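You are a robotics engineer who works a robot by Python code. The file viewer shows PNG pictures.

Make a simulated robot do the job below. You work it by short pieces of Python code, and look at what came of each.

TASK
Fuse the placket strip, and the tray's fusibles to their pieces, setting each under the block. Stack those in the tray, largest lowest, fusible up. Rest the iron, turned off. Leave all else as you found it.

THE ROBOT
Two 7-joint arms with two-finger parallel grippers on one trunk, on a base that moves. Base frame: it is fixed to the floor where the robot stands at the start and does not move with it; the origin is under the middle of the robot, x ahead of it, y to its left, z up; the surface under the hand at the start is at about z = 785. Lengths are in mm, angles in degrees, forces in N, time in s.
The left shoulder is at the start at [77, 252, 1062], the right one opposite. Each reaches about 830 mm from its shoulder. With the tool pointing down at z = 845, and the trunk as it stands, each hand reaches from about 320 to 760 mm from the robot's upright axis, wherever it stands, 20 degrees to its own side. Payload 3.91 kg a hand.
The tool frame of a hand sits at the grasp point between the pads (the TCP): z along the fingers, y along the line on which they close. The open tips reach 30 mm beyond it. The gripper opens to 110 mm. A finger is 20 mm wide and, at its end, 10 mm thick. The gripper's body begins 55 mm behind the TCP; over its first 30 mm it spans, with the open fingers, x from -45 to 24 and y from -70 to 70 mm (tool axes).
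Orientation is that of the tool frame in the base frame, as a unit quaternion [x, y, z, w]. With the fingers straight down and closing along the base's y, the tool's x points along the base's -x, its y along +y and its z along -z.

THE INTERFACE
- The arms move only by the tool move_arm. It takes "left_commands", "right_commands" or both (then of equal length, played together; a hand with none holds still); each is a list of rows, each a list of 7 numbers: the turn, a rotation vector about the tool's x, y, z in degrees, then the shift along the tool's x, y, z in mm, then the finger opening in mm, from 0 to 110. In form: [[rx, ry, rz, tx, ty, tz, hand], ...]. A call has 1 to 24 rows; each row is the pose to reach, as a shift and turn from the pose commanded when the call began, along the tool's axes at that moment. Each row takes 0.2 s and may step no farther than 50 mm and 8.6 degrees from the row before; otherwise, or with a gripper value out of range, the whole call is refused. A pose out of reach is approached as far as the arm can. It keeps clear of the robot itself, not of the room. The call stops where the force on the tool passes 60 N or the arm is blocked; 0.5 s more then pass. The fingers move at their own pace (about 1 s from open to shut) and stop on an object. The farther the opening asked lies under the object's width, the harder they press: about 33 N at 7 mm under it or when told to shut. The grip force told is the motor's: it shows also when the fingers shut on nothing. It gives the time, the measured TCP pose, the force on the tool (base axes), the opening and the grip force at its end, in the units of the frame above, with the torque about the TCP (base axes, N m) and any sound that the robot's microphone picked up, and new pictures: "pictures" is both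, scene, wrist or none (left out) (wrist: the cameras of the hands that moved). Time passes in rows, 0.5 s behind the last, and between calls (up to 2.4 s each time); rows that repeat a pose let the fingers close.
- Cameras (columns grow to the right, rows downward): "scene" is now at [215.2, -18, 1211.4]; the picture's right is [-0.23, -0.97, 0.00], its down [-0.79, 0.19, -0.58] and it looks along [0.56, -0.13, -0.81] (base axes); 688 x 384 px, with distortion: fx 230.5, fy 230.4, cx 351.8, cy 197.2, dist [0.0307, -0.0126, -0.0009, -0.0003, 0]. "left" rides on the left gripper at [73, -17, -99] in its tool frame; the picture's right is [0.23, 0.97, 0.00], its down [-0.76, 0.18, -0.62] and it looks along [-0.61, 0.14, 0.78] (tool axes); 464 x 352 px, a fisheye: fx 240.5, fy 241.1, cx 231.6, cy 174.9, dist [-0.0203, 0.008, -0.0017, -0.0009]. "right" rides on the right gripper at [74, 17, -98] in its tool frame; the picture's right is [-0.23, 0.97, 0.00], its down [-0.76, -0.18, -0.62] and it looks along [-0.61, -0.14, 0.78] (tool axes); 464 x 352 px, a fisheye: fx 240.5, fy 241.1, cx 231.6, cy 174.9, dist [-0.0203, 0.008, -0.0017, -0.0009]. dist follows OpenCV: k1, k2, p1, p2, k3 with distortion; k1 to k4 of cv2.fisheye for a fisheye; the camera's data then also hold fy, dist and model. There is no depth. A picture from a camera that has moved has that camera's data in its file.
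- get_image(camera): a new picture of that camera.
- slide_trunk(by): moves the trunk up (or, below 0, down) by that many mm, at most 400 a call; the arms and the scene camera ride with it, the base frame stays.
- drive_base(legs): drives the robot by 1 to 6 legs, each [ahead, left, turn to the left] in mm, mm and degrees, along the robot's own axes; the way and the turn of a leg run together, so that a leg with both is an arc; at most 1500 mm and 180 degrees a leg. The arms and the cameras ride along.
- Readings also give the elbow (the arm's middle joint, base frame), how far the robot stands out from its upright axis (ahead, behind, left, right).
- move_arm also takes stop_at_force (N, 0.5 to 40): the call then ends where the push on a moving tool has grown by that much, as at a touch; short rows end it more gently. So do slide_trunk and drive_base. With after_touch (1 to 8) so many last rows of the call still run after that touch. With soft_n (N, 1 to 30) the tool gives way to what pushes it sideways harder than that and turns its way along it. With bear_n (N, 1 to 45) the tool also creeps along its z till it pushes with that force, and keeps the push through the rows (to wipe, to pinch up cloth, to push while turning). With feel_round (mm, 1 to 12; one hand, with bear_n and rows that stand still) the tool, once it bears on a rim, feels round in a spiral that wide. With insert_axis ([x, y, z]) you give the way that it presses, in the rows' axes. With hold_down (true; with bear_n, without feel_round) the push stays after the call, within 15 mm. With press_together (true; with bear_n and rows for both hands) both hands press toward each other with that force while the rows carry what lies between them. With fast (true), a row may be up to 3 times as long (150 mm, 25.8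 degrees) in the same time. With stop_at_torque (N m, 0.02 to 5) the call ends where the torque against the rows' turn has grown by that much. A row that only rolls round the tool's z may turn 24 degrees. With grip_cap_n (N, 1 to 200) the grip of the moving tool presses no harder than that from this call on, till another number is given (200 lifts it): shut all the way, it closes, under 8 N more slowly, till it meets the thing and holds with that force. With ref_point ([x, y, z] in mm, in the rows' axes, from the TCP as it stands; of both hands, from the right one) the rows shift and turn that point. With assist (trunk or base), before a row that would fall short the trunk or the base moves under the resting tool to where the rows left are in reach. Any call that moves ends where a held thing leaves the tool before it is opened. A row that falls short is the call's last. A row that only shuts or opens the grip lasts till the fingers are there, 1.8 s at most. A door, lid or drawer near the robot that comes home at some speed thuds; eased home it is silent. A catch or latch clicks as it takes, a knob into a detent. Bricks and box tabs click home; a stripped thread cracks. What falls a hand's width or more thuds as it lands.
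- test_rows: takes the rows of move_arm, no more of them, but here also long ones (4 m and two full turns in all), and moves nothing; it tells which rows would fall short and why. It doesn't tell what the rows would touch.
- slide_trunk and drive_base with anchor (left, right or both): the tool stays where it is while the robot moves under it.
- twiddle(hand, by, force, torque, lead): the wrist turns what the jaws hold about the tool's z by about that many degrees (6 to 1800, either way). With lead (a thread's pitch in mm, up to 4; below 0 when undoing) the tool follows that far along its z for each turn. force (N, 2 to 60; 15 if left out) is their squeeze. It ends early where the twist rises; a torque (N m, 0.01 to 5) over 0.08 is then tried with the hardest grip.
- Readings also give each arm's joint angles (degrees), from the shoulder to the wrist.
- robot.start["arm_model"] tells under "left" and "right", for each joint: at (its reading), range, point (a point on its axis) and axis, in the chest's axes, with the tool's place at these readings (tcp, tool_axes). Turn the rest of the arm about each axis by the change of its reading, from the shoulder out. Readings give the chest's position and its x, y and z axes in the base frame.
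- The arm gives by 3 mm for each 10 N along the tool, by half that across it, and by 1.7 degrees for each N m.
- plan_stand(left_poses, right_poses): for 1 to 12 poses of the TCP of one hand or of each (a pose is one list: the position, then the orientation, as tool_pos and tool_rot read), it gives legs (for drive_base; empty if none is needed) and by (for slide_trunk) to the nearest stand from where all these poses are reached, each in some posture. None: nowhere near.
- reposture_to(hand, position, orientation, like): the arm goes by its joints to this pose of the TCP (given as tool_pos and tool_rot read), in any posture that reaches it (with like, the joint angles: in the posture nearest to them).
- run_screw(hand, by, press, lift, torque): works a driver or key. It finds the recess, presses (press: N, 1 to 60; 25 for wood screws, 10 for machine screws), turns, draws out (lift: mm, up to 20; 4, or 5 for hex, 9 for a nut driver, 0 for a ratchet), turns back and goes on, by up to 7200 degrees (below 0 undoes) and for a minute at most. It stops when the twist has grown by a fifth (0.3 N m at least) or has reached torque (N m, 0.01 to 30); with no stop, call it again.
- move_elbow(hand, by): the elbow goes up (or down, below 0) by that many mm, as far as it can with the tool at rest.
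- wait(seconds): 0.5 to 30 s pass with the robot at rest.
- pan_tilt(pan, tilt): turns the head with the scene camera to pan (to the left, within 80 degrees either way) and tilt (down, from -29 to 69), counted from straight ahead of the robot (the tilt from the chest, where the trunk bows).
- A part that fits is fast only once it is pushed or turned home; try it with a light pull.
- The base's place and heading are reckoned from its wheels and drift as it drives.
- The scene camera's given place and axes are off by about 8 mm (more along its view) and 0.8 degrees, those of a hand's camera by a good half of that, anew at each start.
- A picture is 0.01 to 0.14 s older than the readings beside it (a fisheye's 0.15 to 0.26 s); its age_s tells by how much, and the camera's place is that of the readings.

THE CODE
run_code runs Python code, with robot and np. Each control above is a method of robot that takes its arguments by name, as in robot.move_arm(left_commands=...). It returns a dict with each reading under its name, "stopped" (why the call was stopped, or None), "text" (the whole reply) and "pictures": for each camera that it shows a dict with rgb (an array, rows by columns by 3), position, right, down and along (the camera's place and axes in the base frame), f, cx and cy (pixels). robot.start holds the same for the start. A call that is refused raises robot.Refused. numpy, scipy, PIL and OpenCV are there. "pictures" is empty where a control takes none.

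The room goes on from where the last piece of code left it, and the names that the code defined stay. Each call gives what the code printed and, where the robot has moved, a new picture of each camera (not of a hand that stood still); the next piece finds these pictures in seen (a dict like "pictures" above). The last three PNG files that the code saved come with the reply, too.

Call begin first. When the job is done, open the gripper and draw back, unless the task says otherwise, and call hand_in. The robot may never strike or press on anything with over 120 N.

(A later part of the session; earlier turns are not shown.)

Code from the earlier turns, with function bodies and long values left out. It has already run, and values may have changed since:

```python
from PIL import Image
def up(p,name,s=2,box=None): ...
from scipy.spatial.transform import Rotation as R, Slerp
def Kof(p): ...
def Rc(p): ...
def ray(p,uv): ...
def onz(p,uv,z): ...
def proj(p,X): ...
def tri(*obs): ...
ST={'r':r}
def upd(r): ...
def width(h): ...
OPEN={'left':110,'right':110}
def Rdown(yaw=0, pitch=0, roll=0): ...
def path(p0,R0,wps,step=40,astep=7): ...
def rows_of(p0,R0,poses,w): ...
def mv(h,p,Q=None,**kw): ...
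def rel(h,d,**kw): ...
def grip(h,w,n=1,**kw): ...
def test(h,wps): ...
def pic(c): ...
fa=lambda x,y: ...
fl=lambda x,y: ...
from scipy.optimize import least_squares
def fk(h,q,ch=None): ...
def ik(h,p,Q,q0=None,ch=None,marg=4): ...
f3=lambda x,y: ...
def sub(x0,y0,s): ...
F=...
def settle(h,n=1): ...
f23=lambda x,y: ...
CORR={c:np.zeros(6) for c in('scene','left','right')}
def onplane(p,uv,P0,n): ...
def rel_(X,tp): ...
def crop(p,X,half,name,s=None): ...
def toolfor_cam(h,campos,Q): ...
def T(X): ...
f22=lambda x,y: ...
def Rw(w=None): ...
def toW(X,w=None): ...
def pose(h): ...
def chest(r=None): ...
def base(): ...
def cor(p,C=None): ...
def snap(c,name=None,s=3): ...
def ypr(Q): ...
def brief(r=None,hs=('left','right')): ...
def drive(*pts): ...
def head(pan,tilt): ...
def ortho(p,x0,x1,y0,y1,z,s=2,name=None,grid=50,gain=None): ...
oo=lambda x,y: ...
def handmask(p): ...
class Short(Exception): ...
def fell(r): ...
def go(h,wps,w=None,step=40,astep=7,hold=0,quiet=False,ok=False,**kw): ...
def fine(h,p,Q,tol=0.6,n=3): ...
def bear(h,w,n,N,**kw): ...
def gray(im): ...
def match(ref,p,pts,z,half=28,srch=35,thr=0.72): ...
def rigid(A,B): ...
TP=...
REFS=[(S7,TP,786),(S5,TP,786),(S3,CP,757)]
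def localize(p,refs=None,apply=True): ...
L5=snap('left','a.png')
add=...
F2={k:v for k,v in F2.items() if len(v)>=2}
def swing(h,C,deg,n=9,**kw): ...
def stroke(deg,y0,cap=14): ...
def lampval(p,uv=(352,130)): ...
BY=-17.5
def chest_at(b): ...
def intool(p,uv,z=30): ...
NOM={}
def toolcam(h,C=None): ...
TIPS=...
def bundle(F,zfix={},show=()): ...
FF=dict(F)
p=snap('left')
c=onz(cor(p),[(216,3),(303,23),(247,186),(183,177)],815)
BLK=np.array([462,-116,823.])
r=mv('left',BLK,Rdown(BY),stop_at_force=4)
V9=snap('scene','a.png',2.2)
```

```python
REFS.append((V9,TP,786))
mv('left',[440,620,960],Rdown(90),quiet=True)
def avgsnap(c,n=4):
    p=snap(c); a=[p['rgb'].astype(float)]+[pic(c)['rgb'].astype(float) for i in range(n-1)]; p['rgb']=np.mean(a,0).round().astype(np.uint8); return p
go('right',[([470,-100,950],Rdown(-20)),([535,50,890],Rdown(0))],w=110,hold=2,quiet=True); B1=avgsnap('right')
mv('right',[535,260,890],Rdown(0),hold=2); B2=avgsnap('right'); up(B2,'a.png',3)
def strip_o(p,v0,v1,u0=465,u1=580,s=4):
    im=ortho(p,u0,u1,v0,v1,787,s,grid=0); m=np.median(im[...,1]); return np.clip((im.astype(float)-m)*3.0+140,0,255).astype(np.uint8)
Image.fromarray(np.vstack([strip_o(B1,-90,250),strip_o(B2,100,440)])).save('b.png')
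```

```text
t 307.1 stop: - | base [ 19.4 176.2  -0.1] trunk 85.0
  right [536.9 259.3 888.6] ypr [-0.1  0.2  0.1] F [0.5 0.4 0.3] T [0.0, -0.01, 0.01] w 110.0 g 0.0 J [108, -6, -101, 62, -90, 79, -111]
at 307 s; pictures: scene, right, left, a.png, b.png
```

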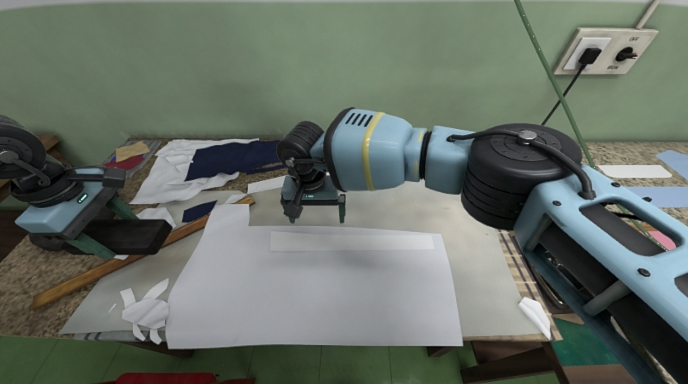

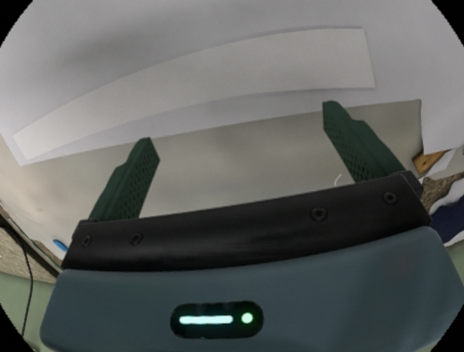

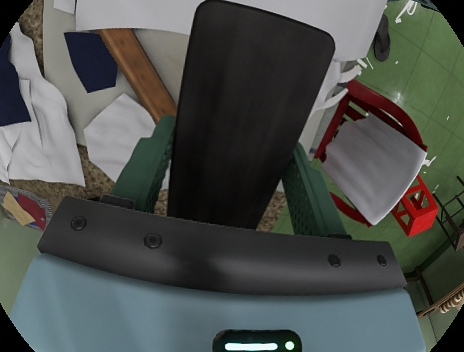

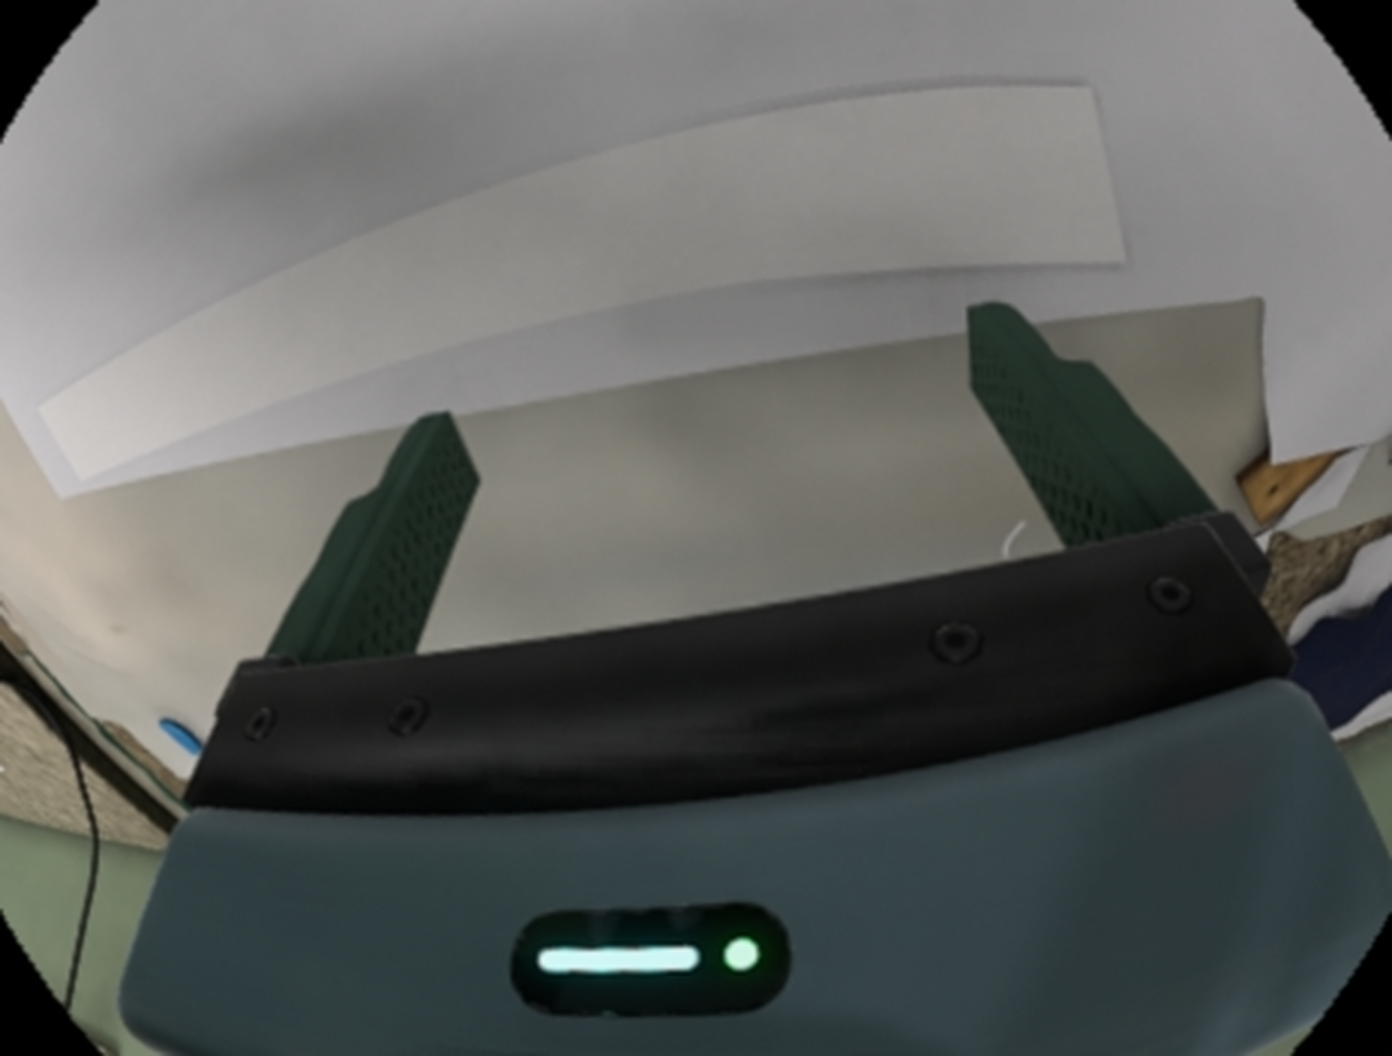

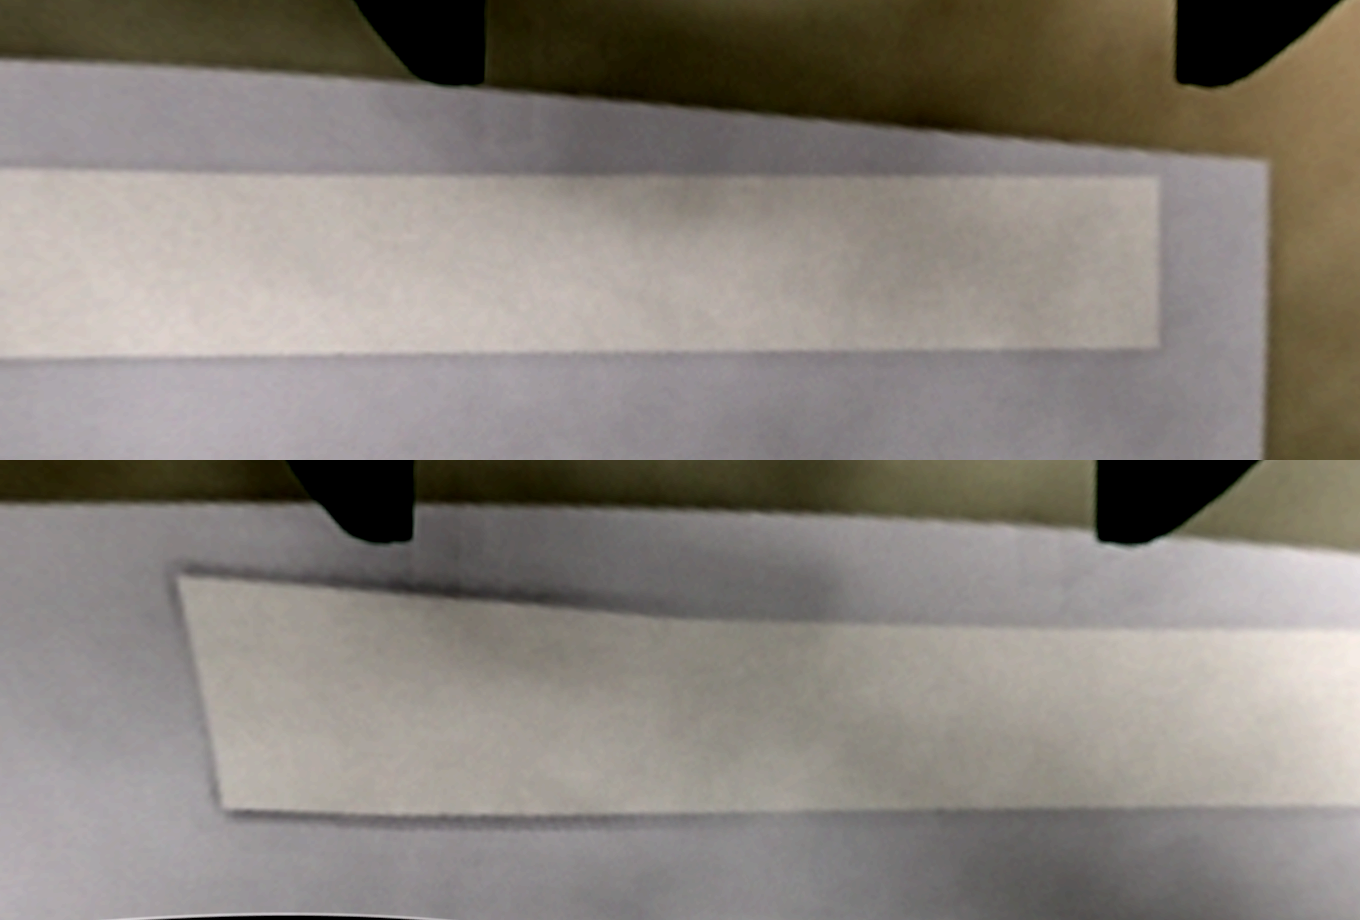

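```python
IG=np.array([439.6,-347.4,852.]); IY=-175.1
go('right',[([500,50,980],Rdown(-60)),([450,-250,980],Rdown(-140)),(IG+[0,0,75],Rdown(IY))],w=56,hold=2)
p=snap('right','a.png'); ortho(p,330,560,-430,-270,846,4,'b.png',grid=20); HP=p
```

```text
t 313.5 stop: - | base [ 19.4 176.2  -0.1] trunk 85.0
  right [ 439.5 -344.7  930. ] ypr [-175.2    0.4    0.2] F [ 0.7 -0.4  0. ] T [0.03, -0.0, 0.02] w 56.0 g 0.1 J [118, 83, -104, 99, -91, 81, 11]
at 314 s; pictures: scene, right, a.png, b.png
```

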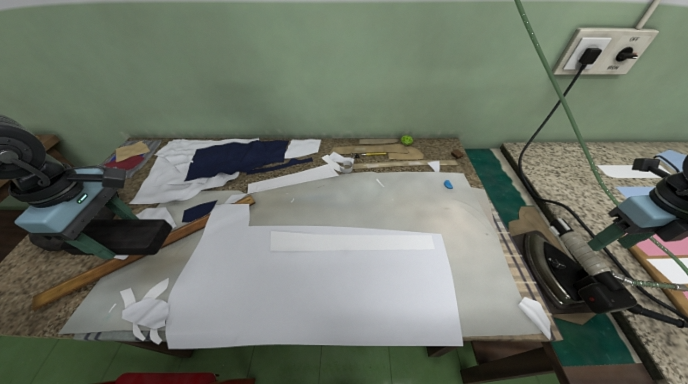

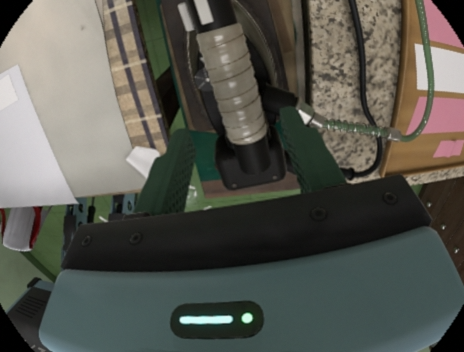

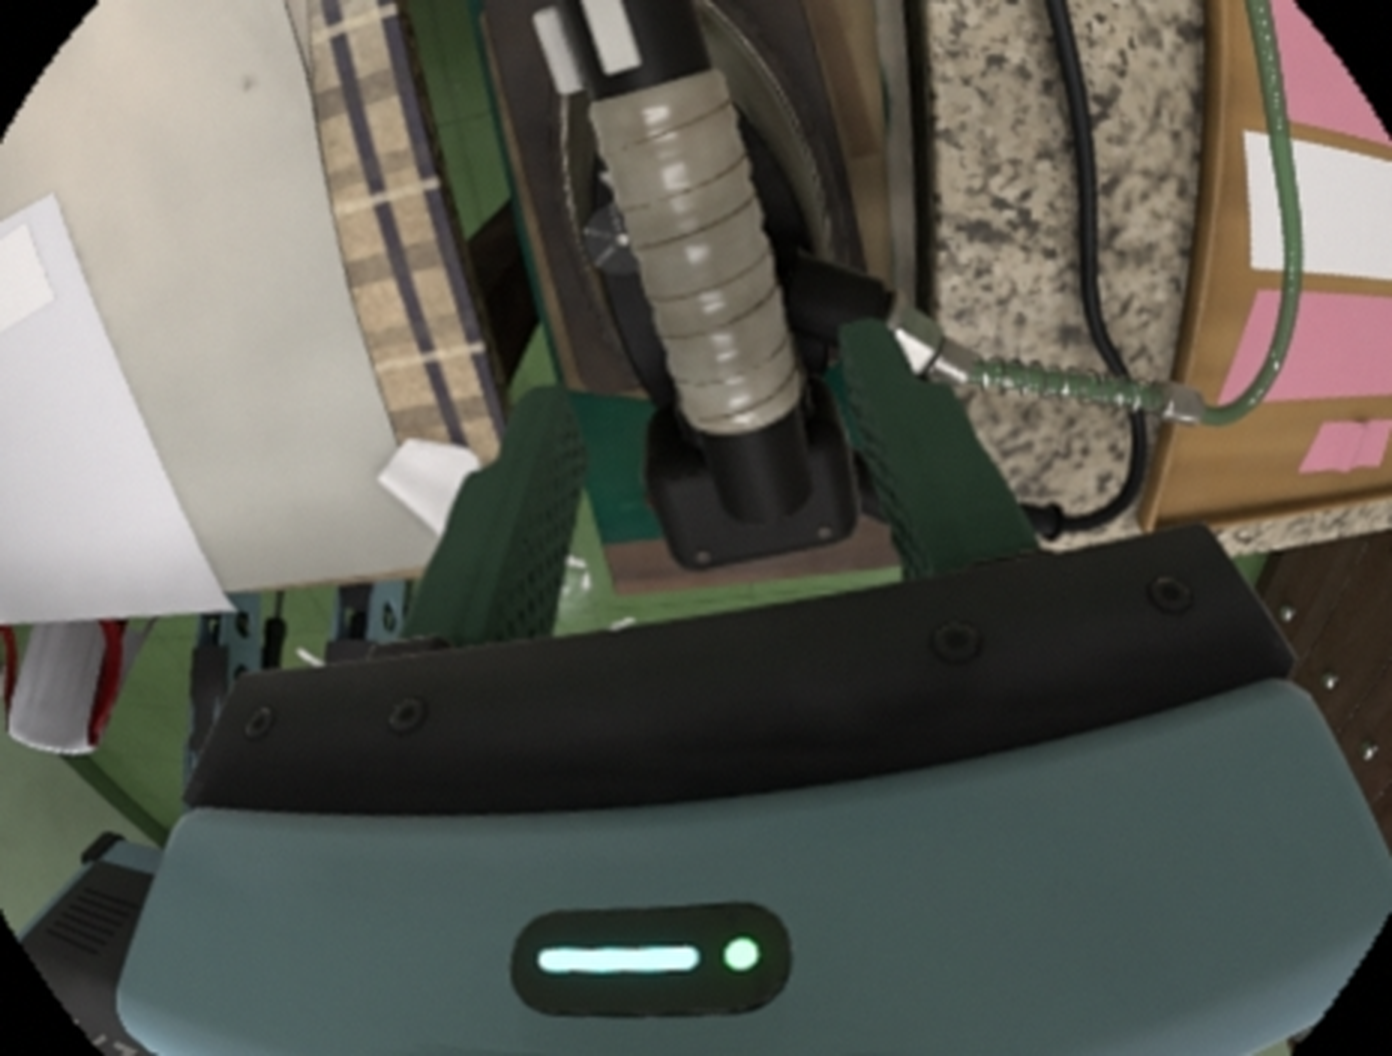

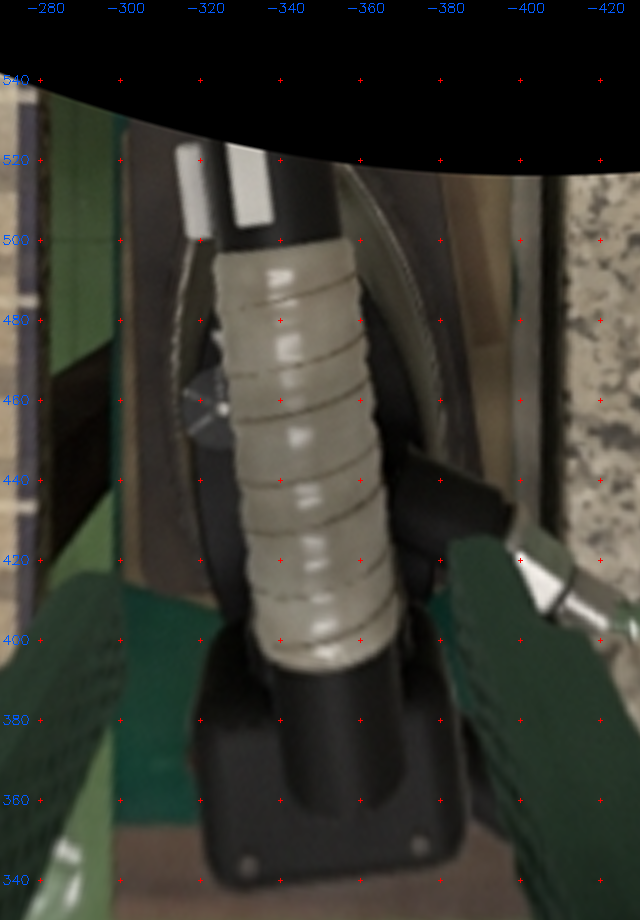

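```python
IG=np.array([438.5,-347.9,853.]); IY=-173.7
mv('right',IG+[0,0,35],Rdown(IY),w=50,hold=1,quiet=True)
r=mv('right',IG,Rdown(IY),stop_at_force=5)
assert not r['stopped'] or pose('right')[0][2]<860
grip('right',0,2); IG1=pose('right'); RG=snap('right','a.png')
rel('right',[0,0,110],step=15,hold=3); RG2=snap('right','b.png')
```

```text
t 316.1 stop: - | base [ 19.4 176.2  -0.1] trunk 85.0
  right [ 439.1 -346.8  851.8] ypr [-173.7   -0.1   -0.1] F [-0.6 -0.4  1.6] T [-0.04, -0.0, -0.02] w 49.8 g 0.3 J [109, 80, -107, 95, -93, 69, 9]
t 316.8 stop: - | base [ 19.4 176.2  -0.1] trunk 85.0
  right [ 440.3 -348.3  852.1] ypr [-173.4   -0.1   -0. ] F [ 1.1 -2.4  1. ] T [-0.19, 0.03, 0.06] w 31.4 g 33.3 J [109, 80, -107, 95, -93, 69, 9]
t 319.2 stop: - | base [ 19.4 176.2  -0.1] trunk 85.0
  right [ 438.4 -347.3  959.7] ypr [-173.1   -0.3   -0.5] F [  1.1   1.  -20.8] T [0.13, -0.1, 0.3] w 31.3 g 33.0 J [117, 84, -97, 100, -90, 86, 9]
at 319 s; pictures: scene, right, a.png, b.png
```

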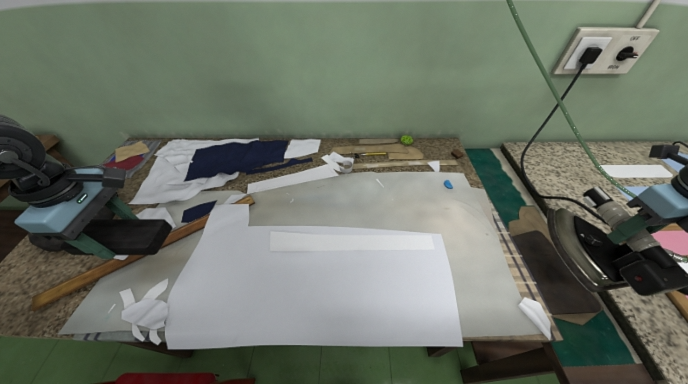

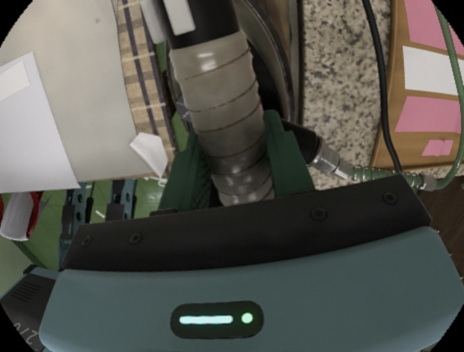

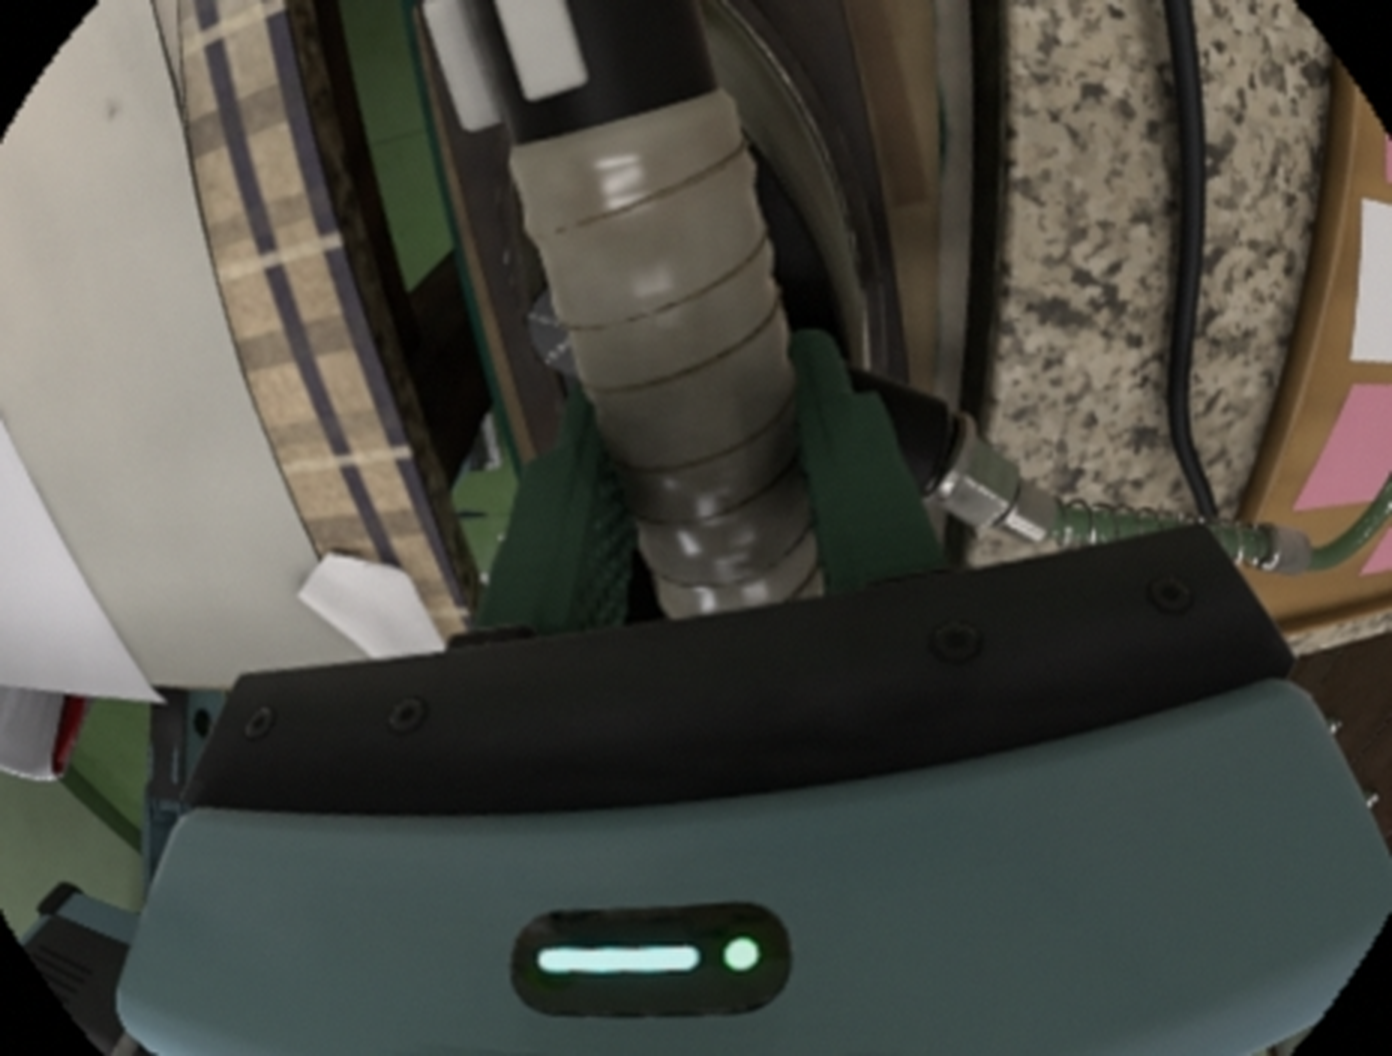

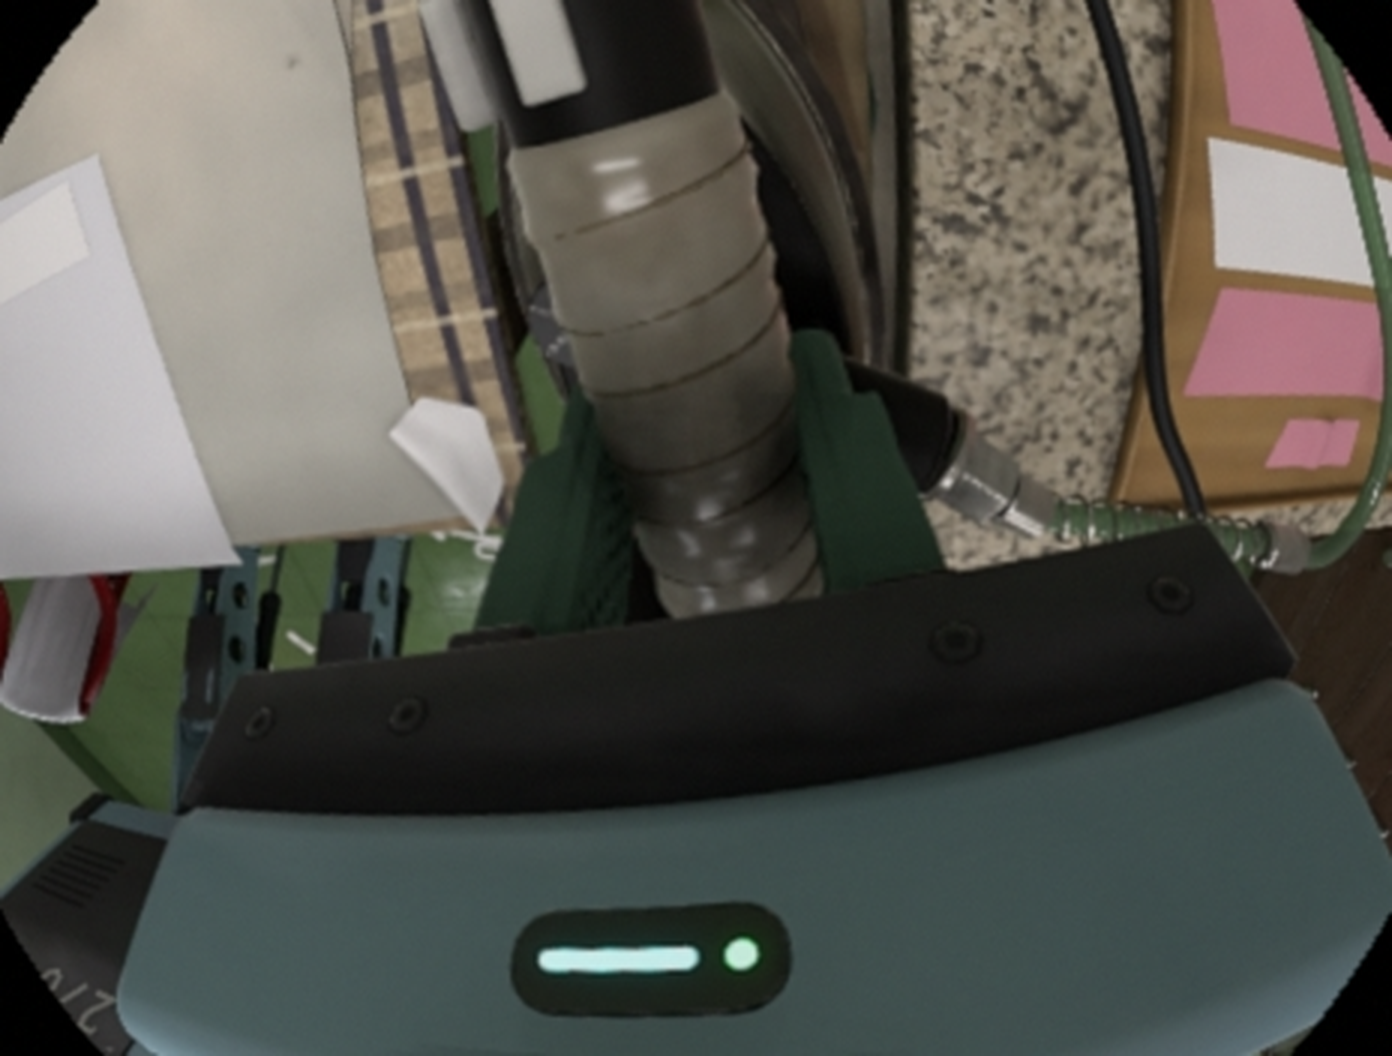

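```python
def both(wl,wr,step=35,astep=5,hold=0,quiet=False,**kw):
    pl,Ql=pose('left'); pr,Qr=pose('right'); Ls=[];Rs=[]; a,A,b,B=pl,Ql,pr,Qr
    for (l,L),(r_,R_) in zip(wl,wr):
        l=np.array(l,float); r_=np.array(r_,float); L=L or A if L is None else L; R_=B if R_ is None else R_
        va=(A.inv()*L).as_rotvec(); vb=(B.inv()*R_).as_rotvec()
        n=max(1,int(np.ceil(max(np.linalg.norm(l-a)/step,np.linalg.norm(r_-b)/step,np.degrees(np.linalg.norm(va))/astep,np.degrees(np.linalg.norm(vb))/astep))))
        for i in range(1,n+1):
            Ls.append((a+(l-a)*i/n,A*R.from_rotvec(va*i/n))); Rs.append((b+(r_-b)*i/n,B*R.from_rotvec(vb*i/n)))
        a,A,b,B=l,L,r_,R_
    Ls+=[Ls[-1]]*hold; Rs+=[Rs[-1]]*hold
    while Ls:
        cl,Ls=Ls[:24],Ls[24:]; cr,Rs=Rs[:24],Rs[24:]
        r=upd(robot.move_arm(left_commands=rows_of(pl,Ql,cl,OPEN['left']),right_commands=rows_of(pr,Qr,cr,OPEN['right']),**kw))
        if r['stopped'] or fell(r): 
            brief(r)
            if 'stop_at_force' not in kw or fell(r): raise Short(str(r['stopped'])+str(fell(r)))
            return r
        (pl,Ql),(pr,Qr)=cl[-1],cr[-1]
    if not quiet: brief(r)
    return r
go('right',[([480,-200,965],Rdown(-135)),([521,-60,950],Rdown(-90))],step=25,astep=4,hold=2)
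mv('left',[470,450,900],Rdown(90),quiet=True)
drive((20,90,0))
head(0,50); p=snap('scene','a.png',2.2); localize(p)
QI=Rdown(-90); QB=Rdown(90)
both([([514,310,860],QB)],[([521,20,925],QI)],hold=2)
p=snap('scene'); up(p,'b.png',4,(180,130,520,330)); snap('right','c.png')
```

```text
t 324.9 stop: - | base [ 19.4 176.2  -0.1] trunk 84.0
  right [522.9 -60.2 949.9] ypr [-90.7   0.5  -0.3] F [ -0.6   0.6 -20.9] T [-0.03, 0.0, 0.03] w 31.3 g 32.9 J [114, 46, -96, 101, -91, 85, -34]
t 328.3 stop: - | base [14.8 94.6 -0.1] trunk 84.0
  left [468.5 362.4 899.6] ypr [90.   0.  -0.2] F [-1.   0.3 -3.1] T [-0.05, -0.0, 0.01] w 65.6 g 32.8 J [105, 56, -94, 113, -99, 82, -32]
  right [ 523.6 -146.5  950.6] ypr [-90.7   0.4  -0. ] F [ -0.5   1.2 -21.1] T [-0.03, 0.03, 0.08] w 31.3 g 32.8 J [114, 46, -96, 101, -91, 85, -34]
localize: 76/82, rms 1.0, turn -0.07, shift [ 0.1 -0.1] at [ 688.9 -180.3]
t 331.5 stop: - | base [15.2 95.2 -0.2] trunk 84.0
  left [512.2 312.  862.8] ypr [89.9  0.  -0.2] F [-0.2 -0.2 -3.4] T [-0.02, 0.01, 0.03] w 65.6 g 32.4 J [101, 44, -94, 101, -101, 80, -32]
  right [521.4  19.9 926.7] ypr [-90.   -0.    0.2] F [ -0.5   0.8 -21.1] T [-0.04, 0.03, -0.03] w 31.3 g 32.9 J [110, 22, -95, 93, -93, 84, -20]
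at 332 s; pictures: scene, right, left, a.png, b.png, c.png
```

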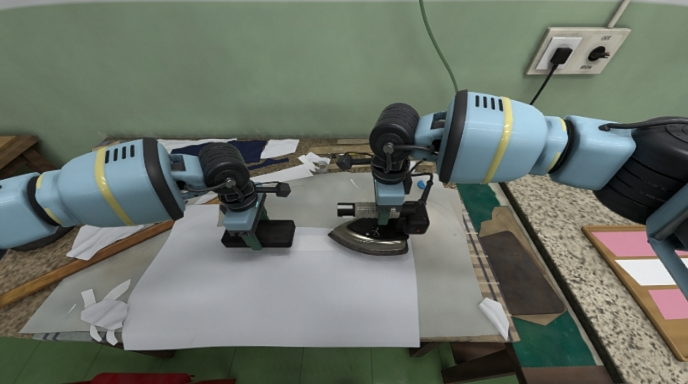

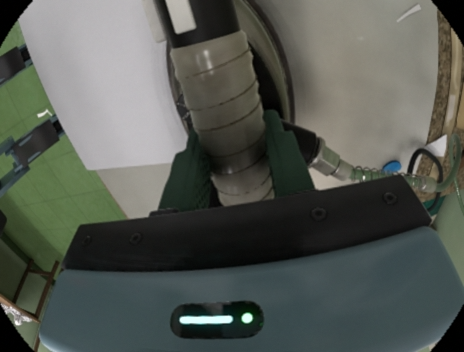

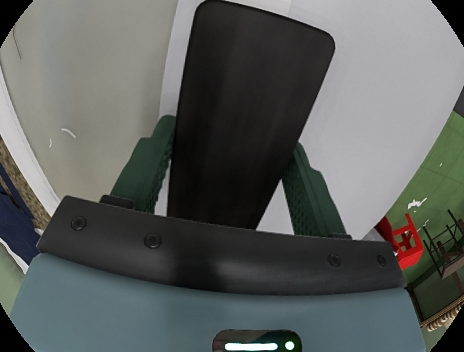

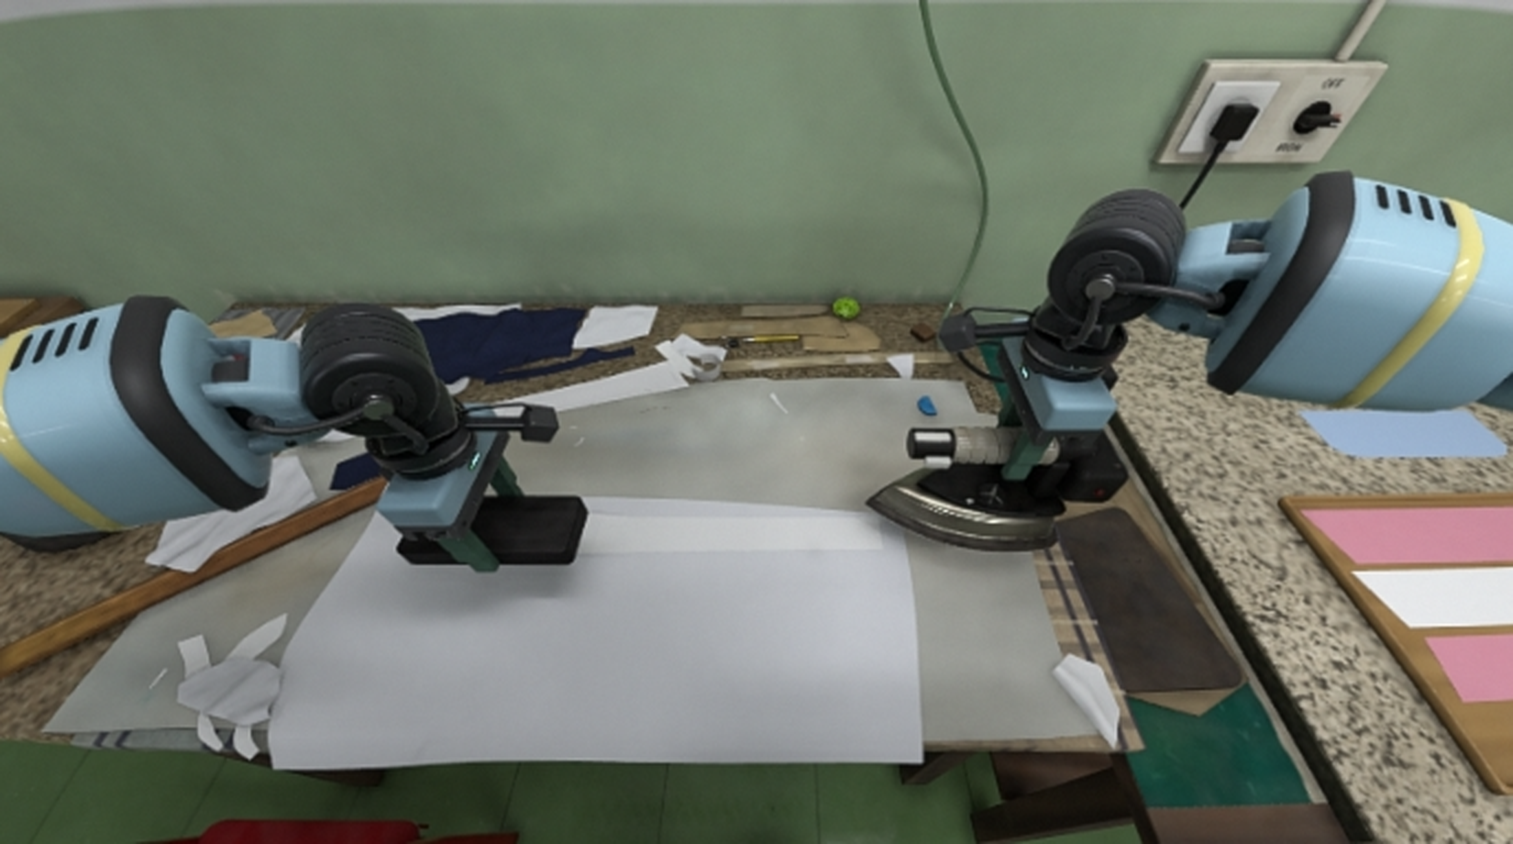

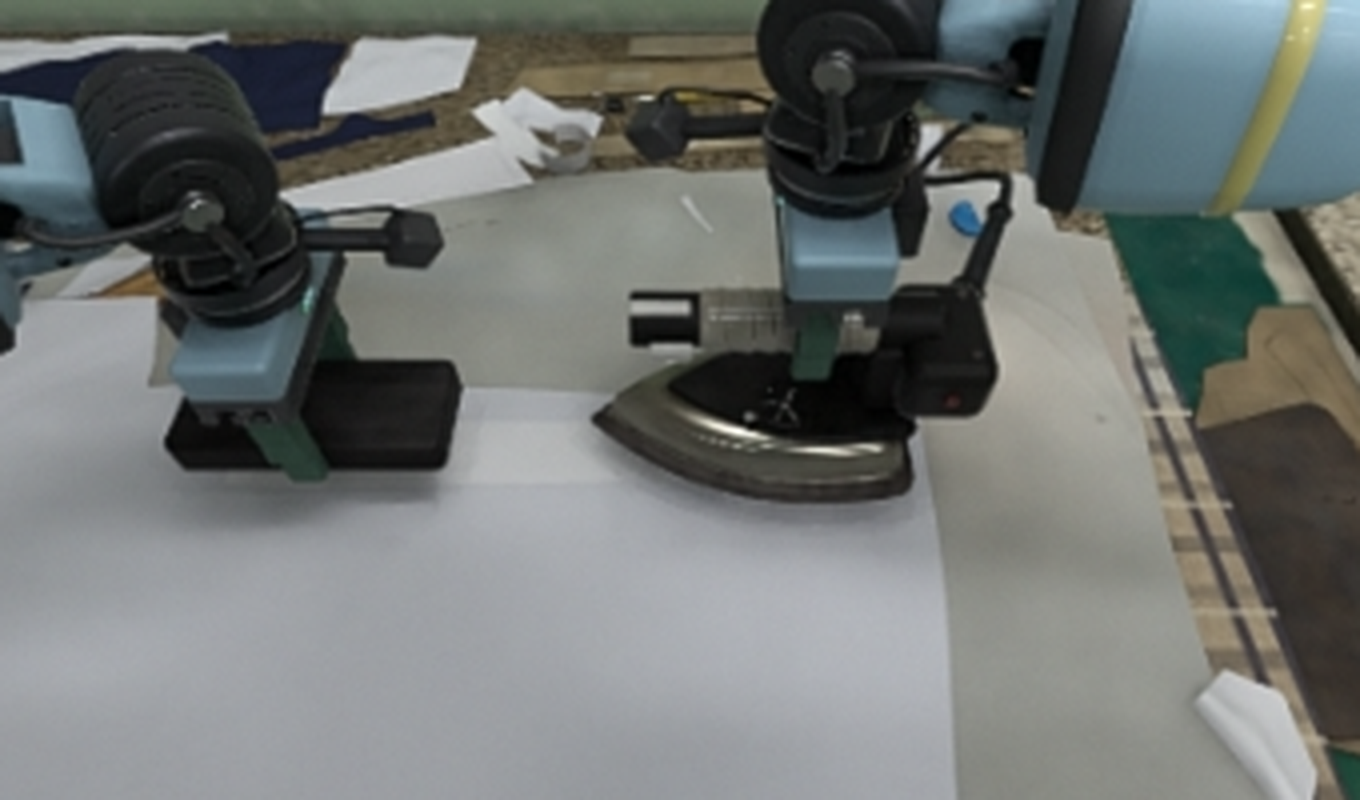

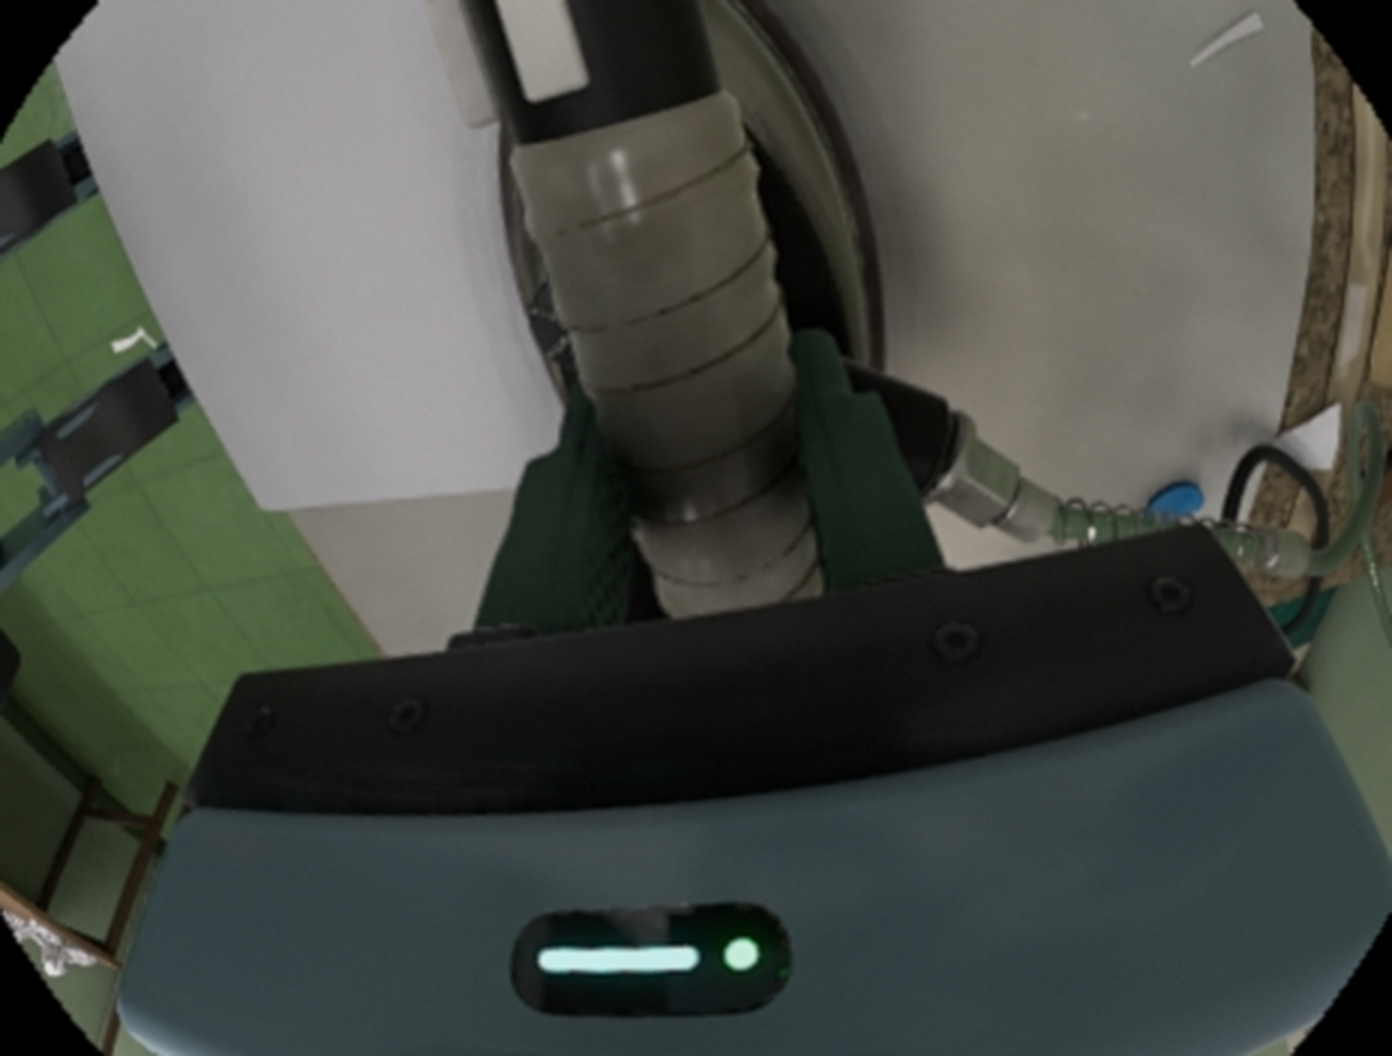

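```python
def tnow(): return ST['r']['time_s']
def waitS(s):
    if s>=0.5: upd(robot.wait(seconds=float(min(s,30))))
mv('right',[521,20,904],QI,step=8,quiet=True)
t0=tnow()
bear('right',0,20,15)
waitS(10.5-(tnow()-t0)); brief(None,('right',))
pr=pose('right')[0]
both([([514,310,850],QB),([514,22,850],QB),([514,22,828],QB)],[(pr+[0,0,35],QI),([521,-262,945],QI),([521,-262,945],QI)],step=36)
t1=tnow(); print('iron on',t0,'block down',t1)
bear('left',0,20,15)
waitS(8-(tnow()-t1)); brief(None,('left',))
go('left',[([514,22,870],QB),([500,330,900],QB)],quiet=True)
p=avgsnap('scene'); PS1=p
ortho(p,440,600,-90,480,787,2.6,'b.png',grid=0,gain=(120,230)); up(p,'a.png',2.2)
```

```text
t 337.0 stop: - | base [15.2 95.2 -0.2] trunk 84.0
  right [520.3  20.6 902.8] ypr [-90.1   0.2   0. ] F [ 2.3  0.8 -6. ] T [-0.15, 0.05, -0.04] w 31.3 g 33.0 J [108, 22, -96, 92, -95, 82, -19]
t 343.3 stop: - | base [15.2 95.2 -0.2] trunk 84.0
  right [520.4  20.7 902.8] ypr [-90.1   0.2   0. ] F [ 2.5  0.9 -5.2] T [-0.16, 0.05, -0.04] w 31.3 g 33.1 J [108, 22, -96, 92, -95, 82, -19]
t 346.3 stop: - | base [15.2 95.2 -0.2] trunk 84.0
  left [518.2  20.8 825.9] ypr [89.8  0.1  0.1] F [-0.7  0.3 -3.1] T [-0.01, -0.04, 0.0] w 65.6 g 33.4 J [97, -3, -95, 65, -103, 80, -20]
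  right [ 520.6 -264.   941.3] ypr [-89.8   0.1  -0.4] F [ -1.4   1.3 -19.8] T [0.04, 0.01, 0.15] w 31.3 g 33.4 J [110, 60, -93, 99, -92, 85, -51]
iron on 332.8 block down 346.3
t 350.6 stop: - | base [15.2 95.2 -0.2] trunk 84.0
  left [518.   21.7 822. ] ypr [89.8  0.1 -0.1] F [-1.2  1.5 11.1] T [0.17, -0.01, 0.01] w 65.6 g 32.2 J [97, -4, -95, 65, -104, 80, -20]
t 354.3 stop: - | base [15.2 95.2 -0.2] trunk 84.0
  left [517.9  21.4 822. ] ypr [89.8  0.1 -0.1] F [-1.4  0.9 11.1] T [0.15, -0.01, 0.02] w 65.6 g 32.6 J [97, -4, -95, 65, -104, 80, -20]
at 357 s; pictures: scene, right, left, b.png, a.png
```

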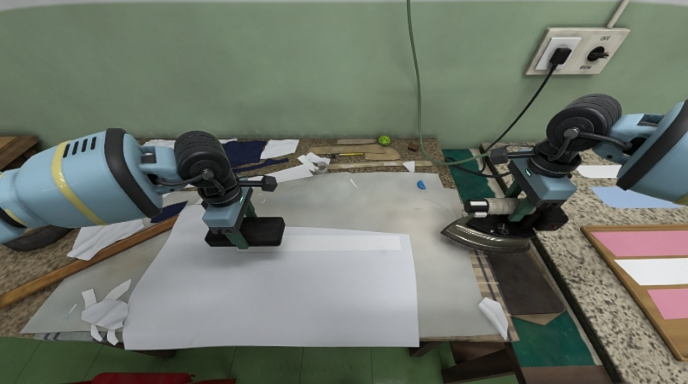

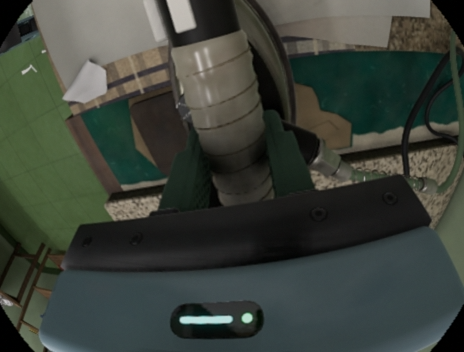

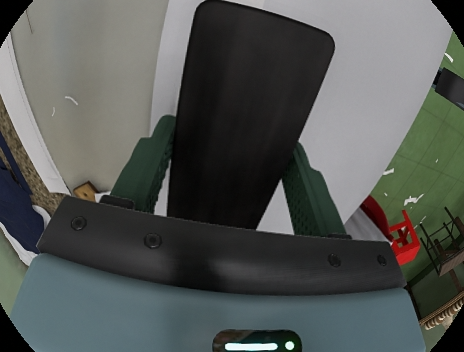

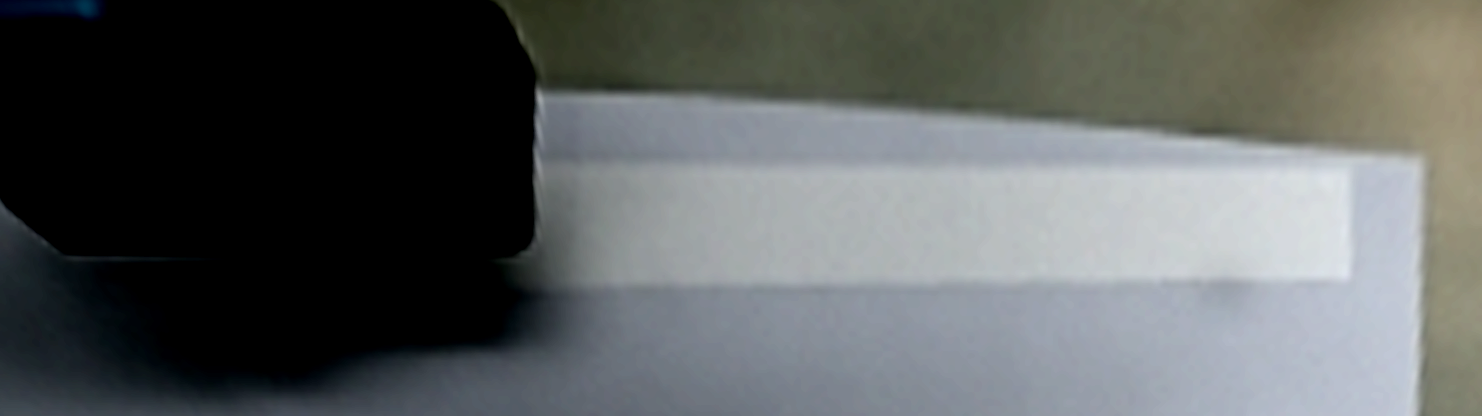

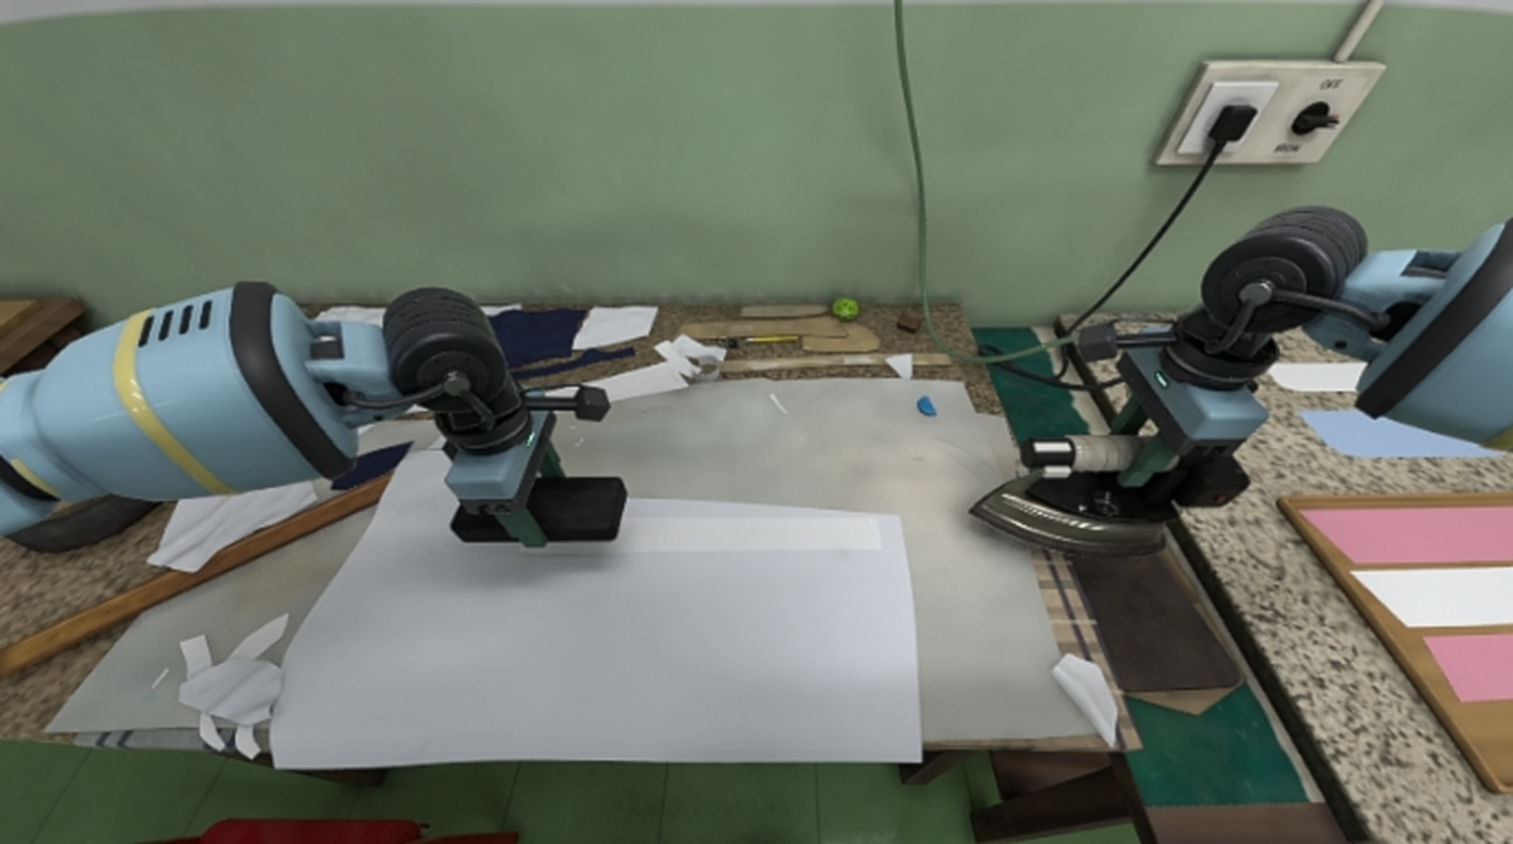

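```python
A=ortho(V9,780,960,-280,-60,795,3.2,grid=20); B=ortho(PS1,780,960,-280,-60,795,3.2,grid=20); Image.fromarray(np.hstack([A,B])).save('a.png')
mv('left',[425,130,860],QB,hold=2,quiet=True); p=avgsnap('left'); up(p,'b.png',3); LP1=p
Image.fromarray(np.vstack([strip_o(p,-90,250),strip_o(B1,-90,250),strip_o(PS1,-90,250)])).save('c.png')
```

```text
at 359 s; pictures: scene, left, a.png, b.png, c.png
```

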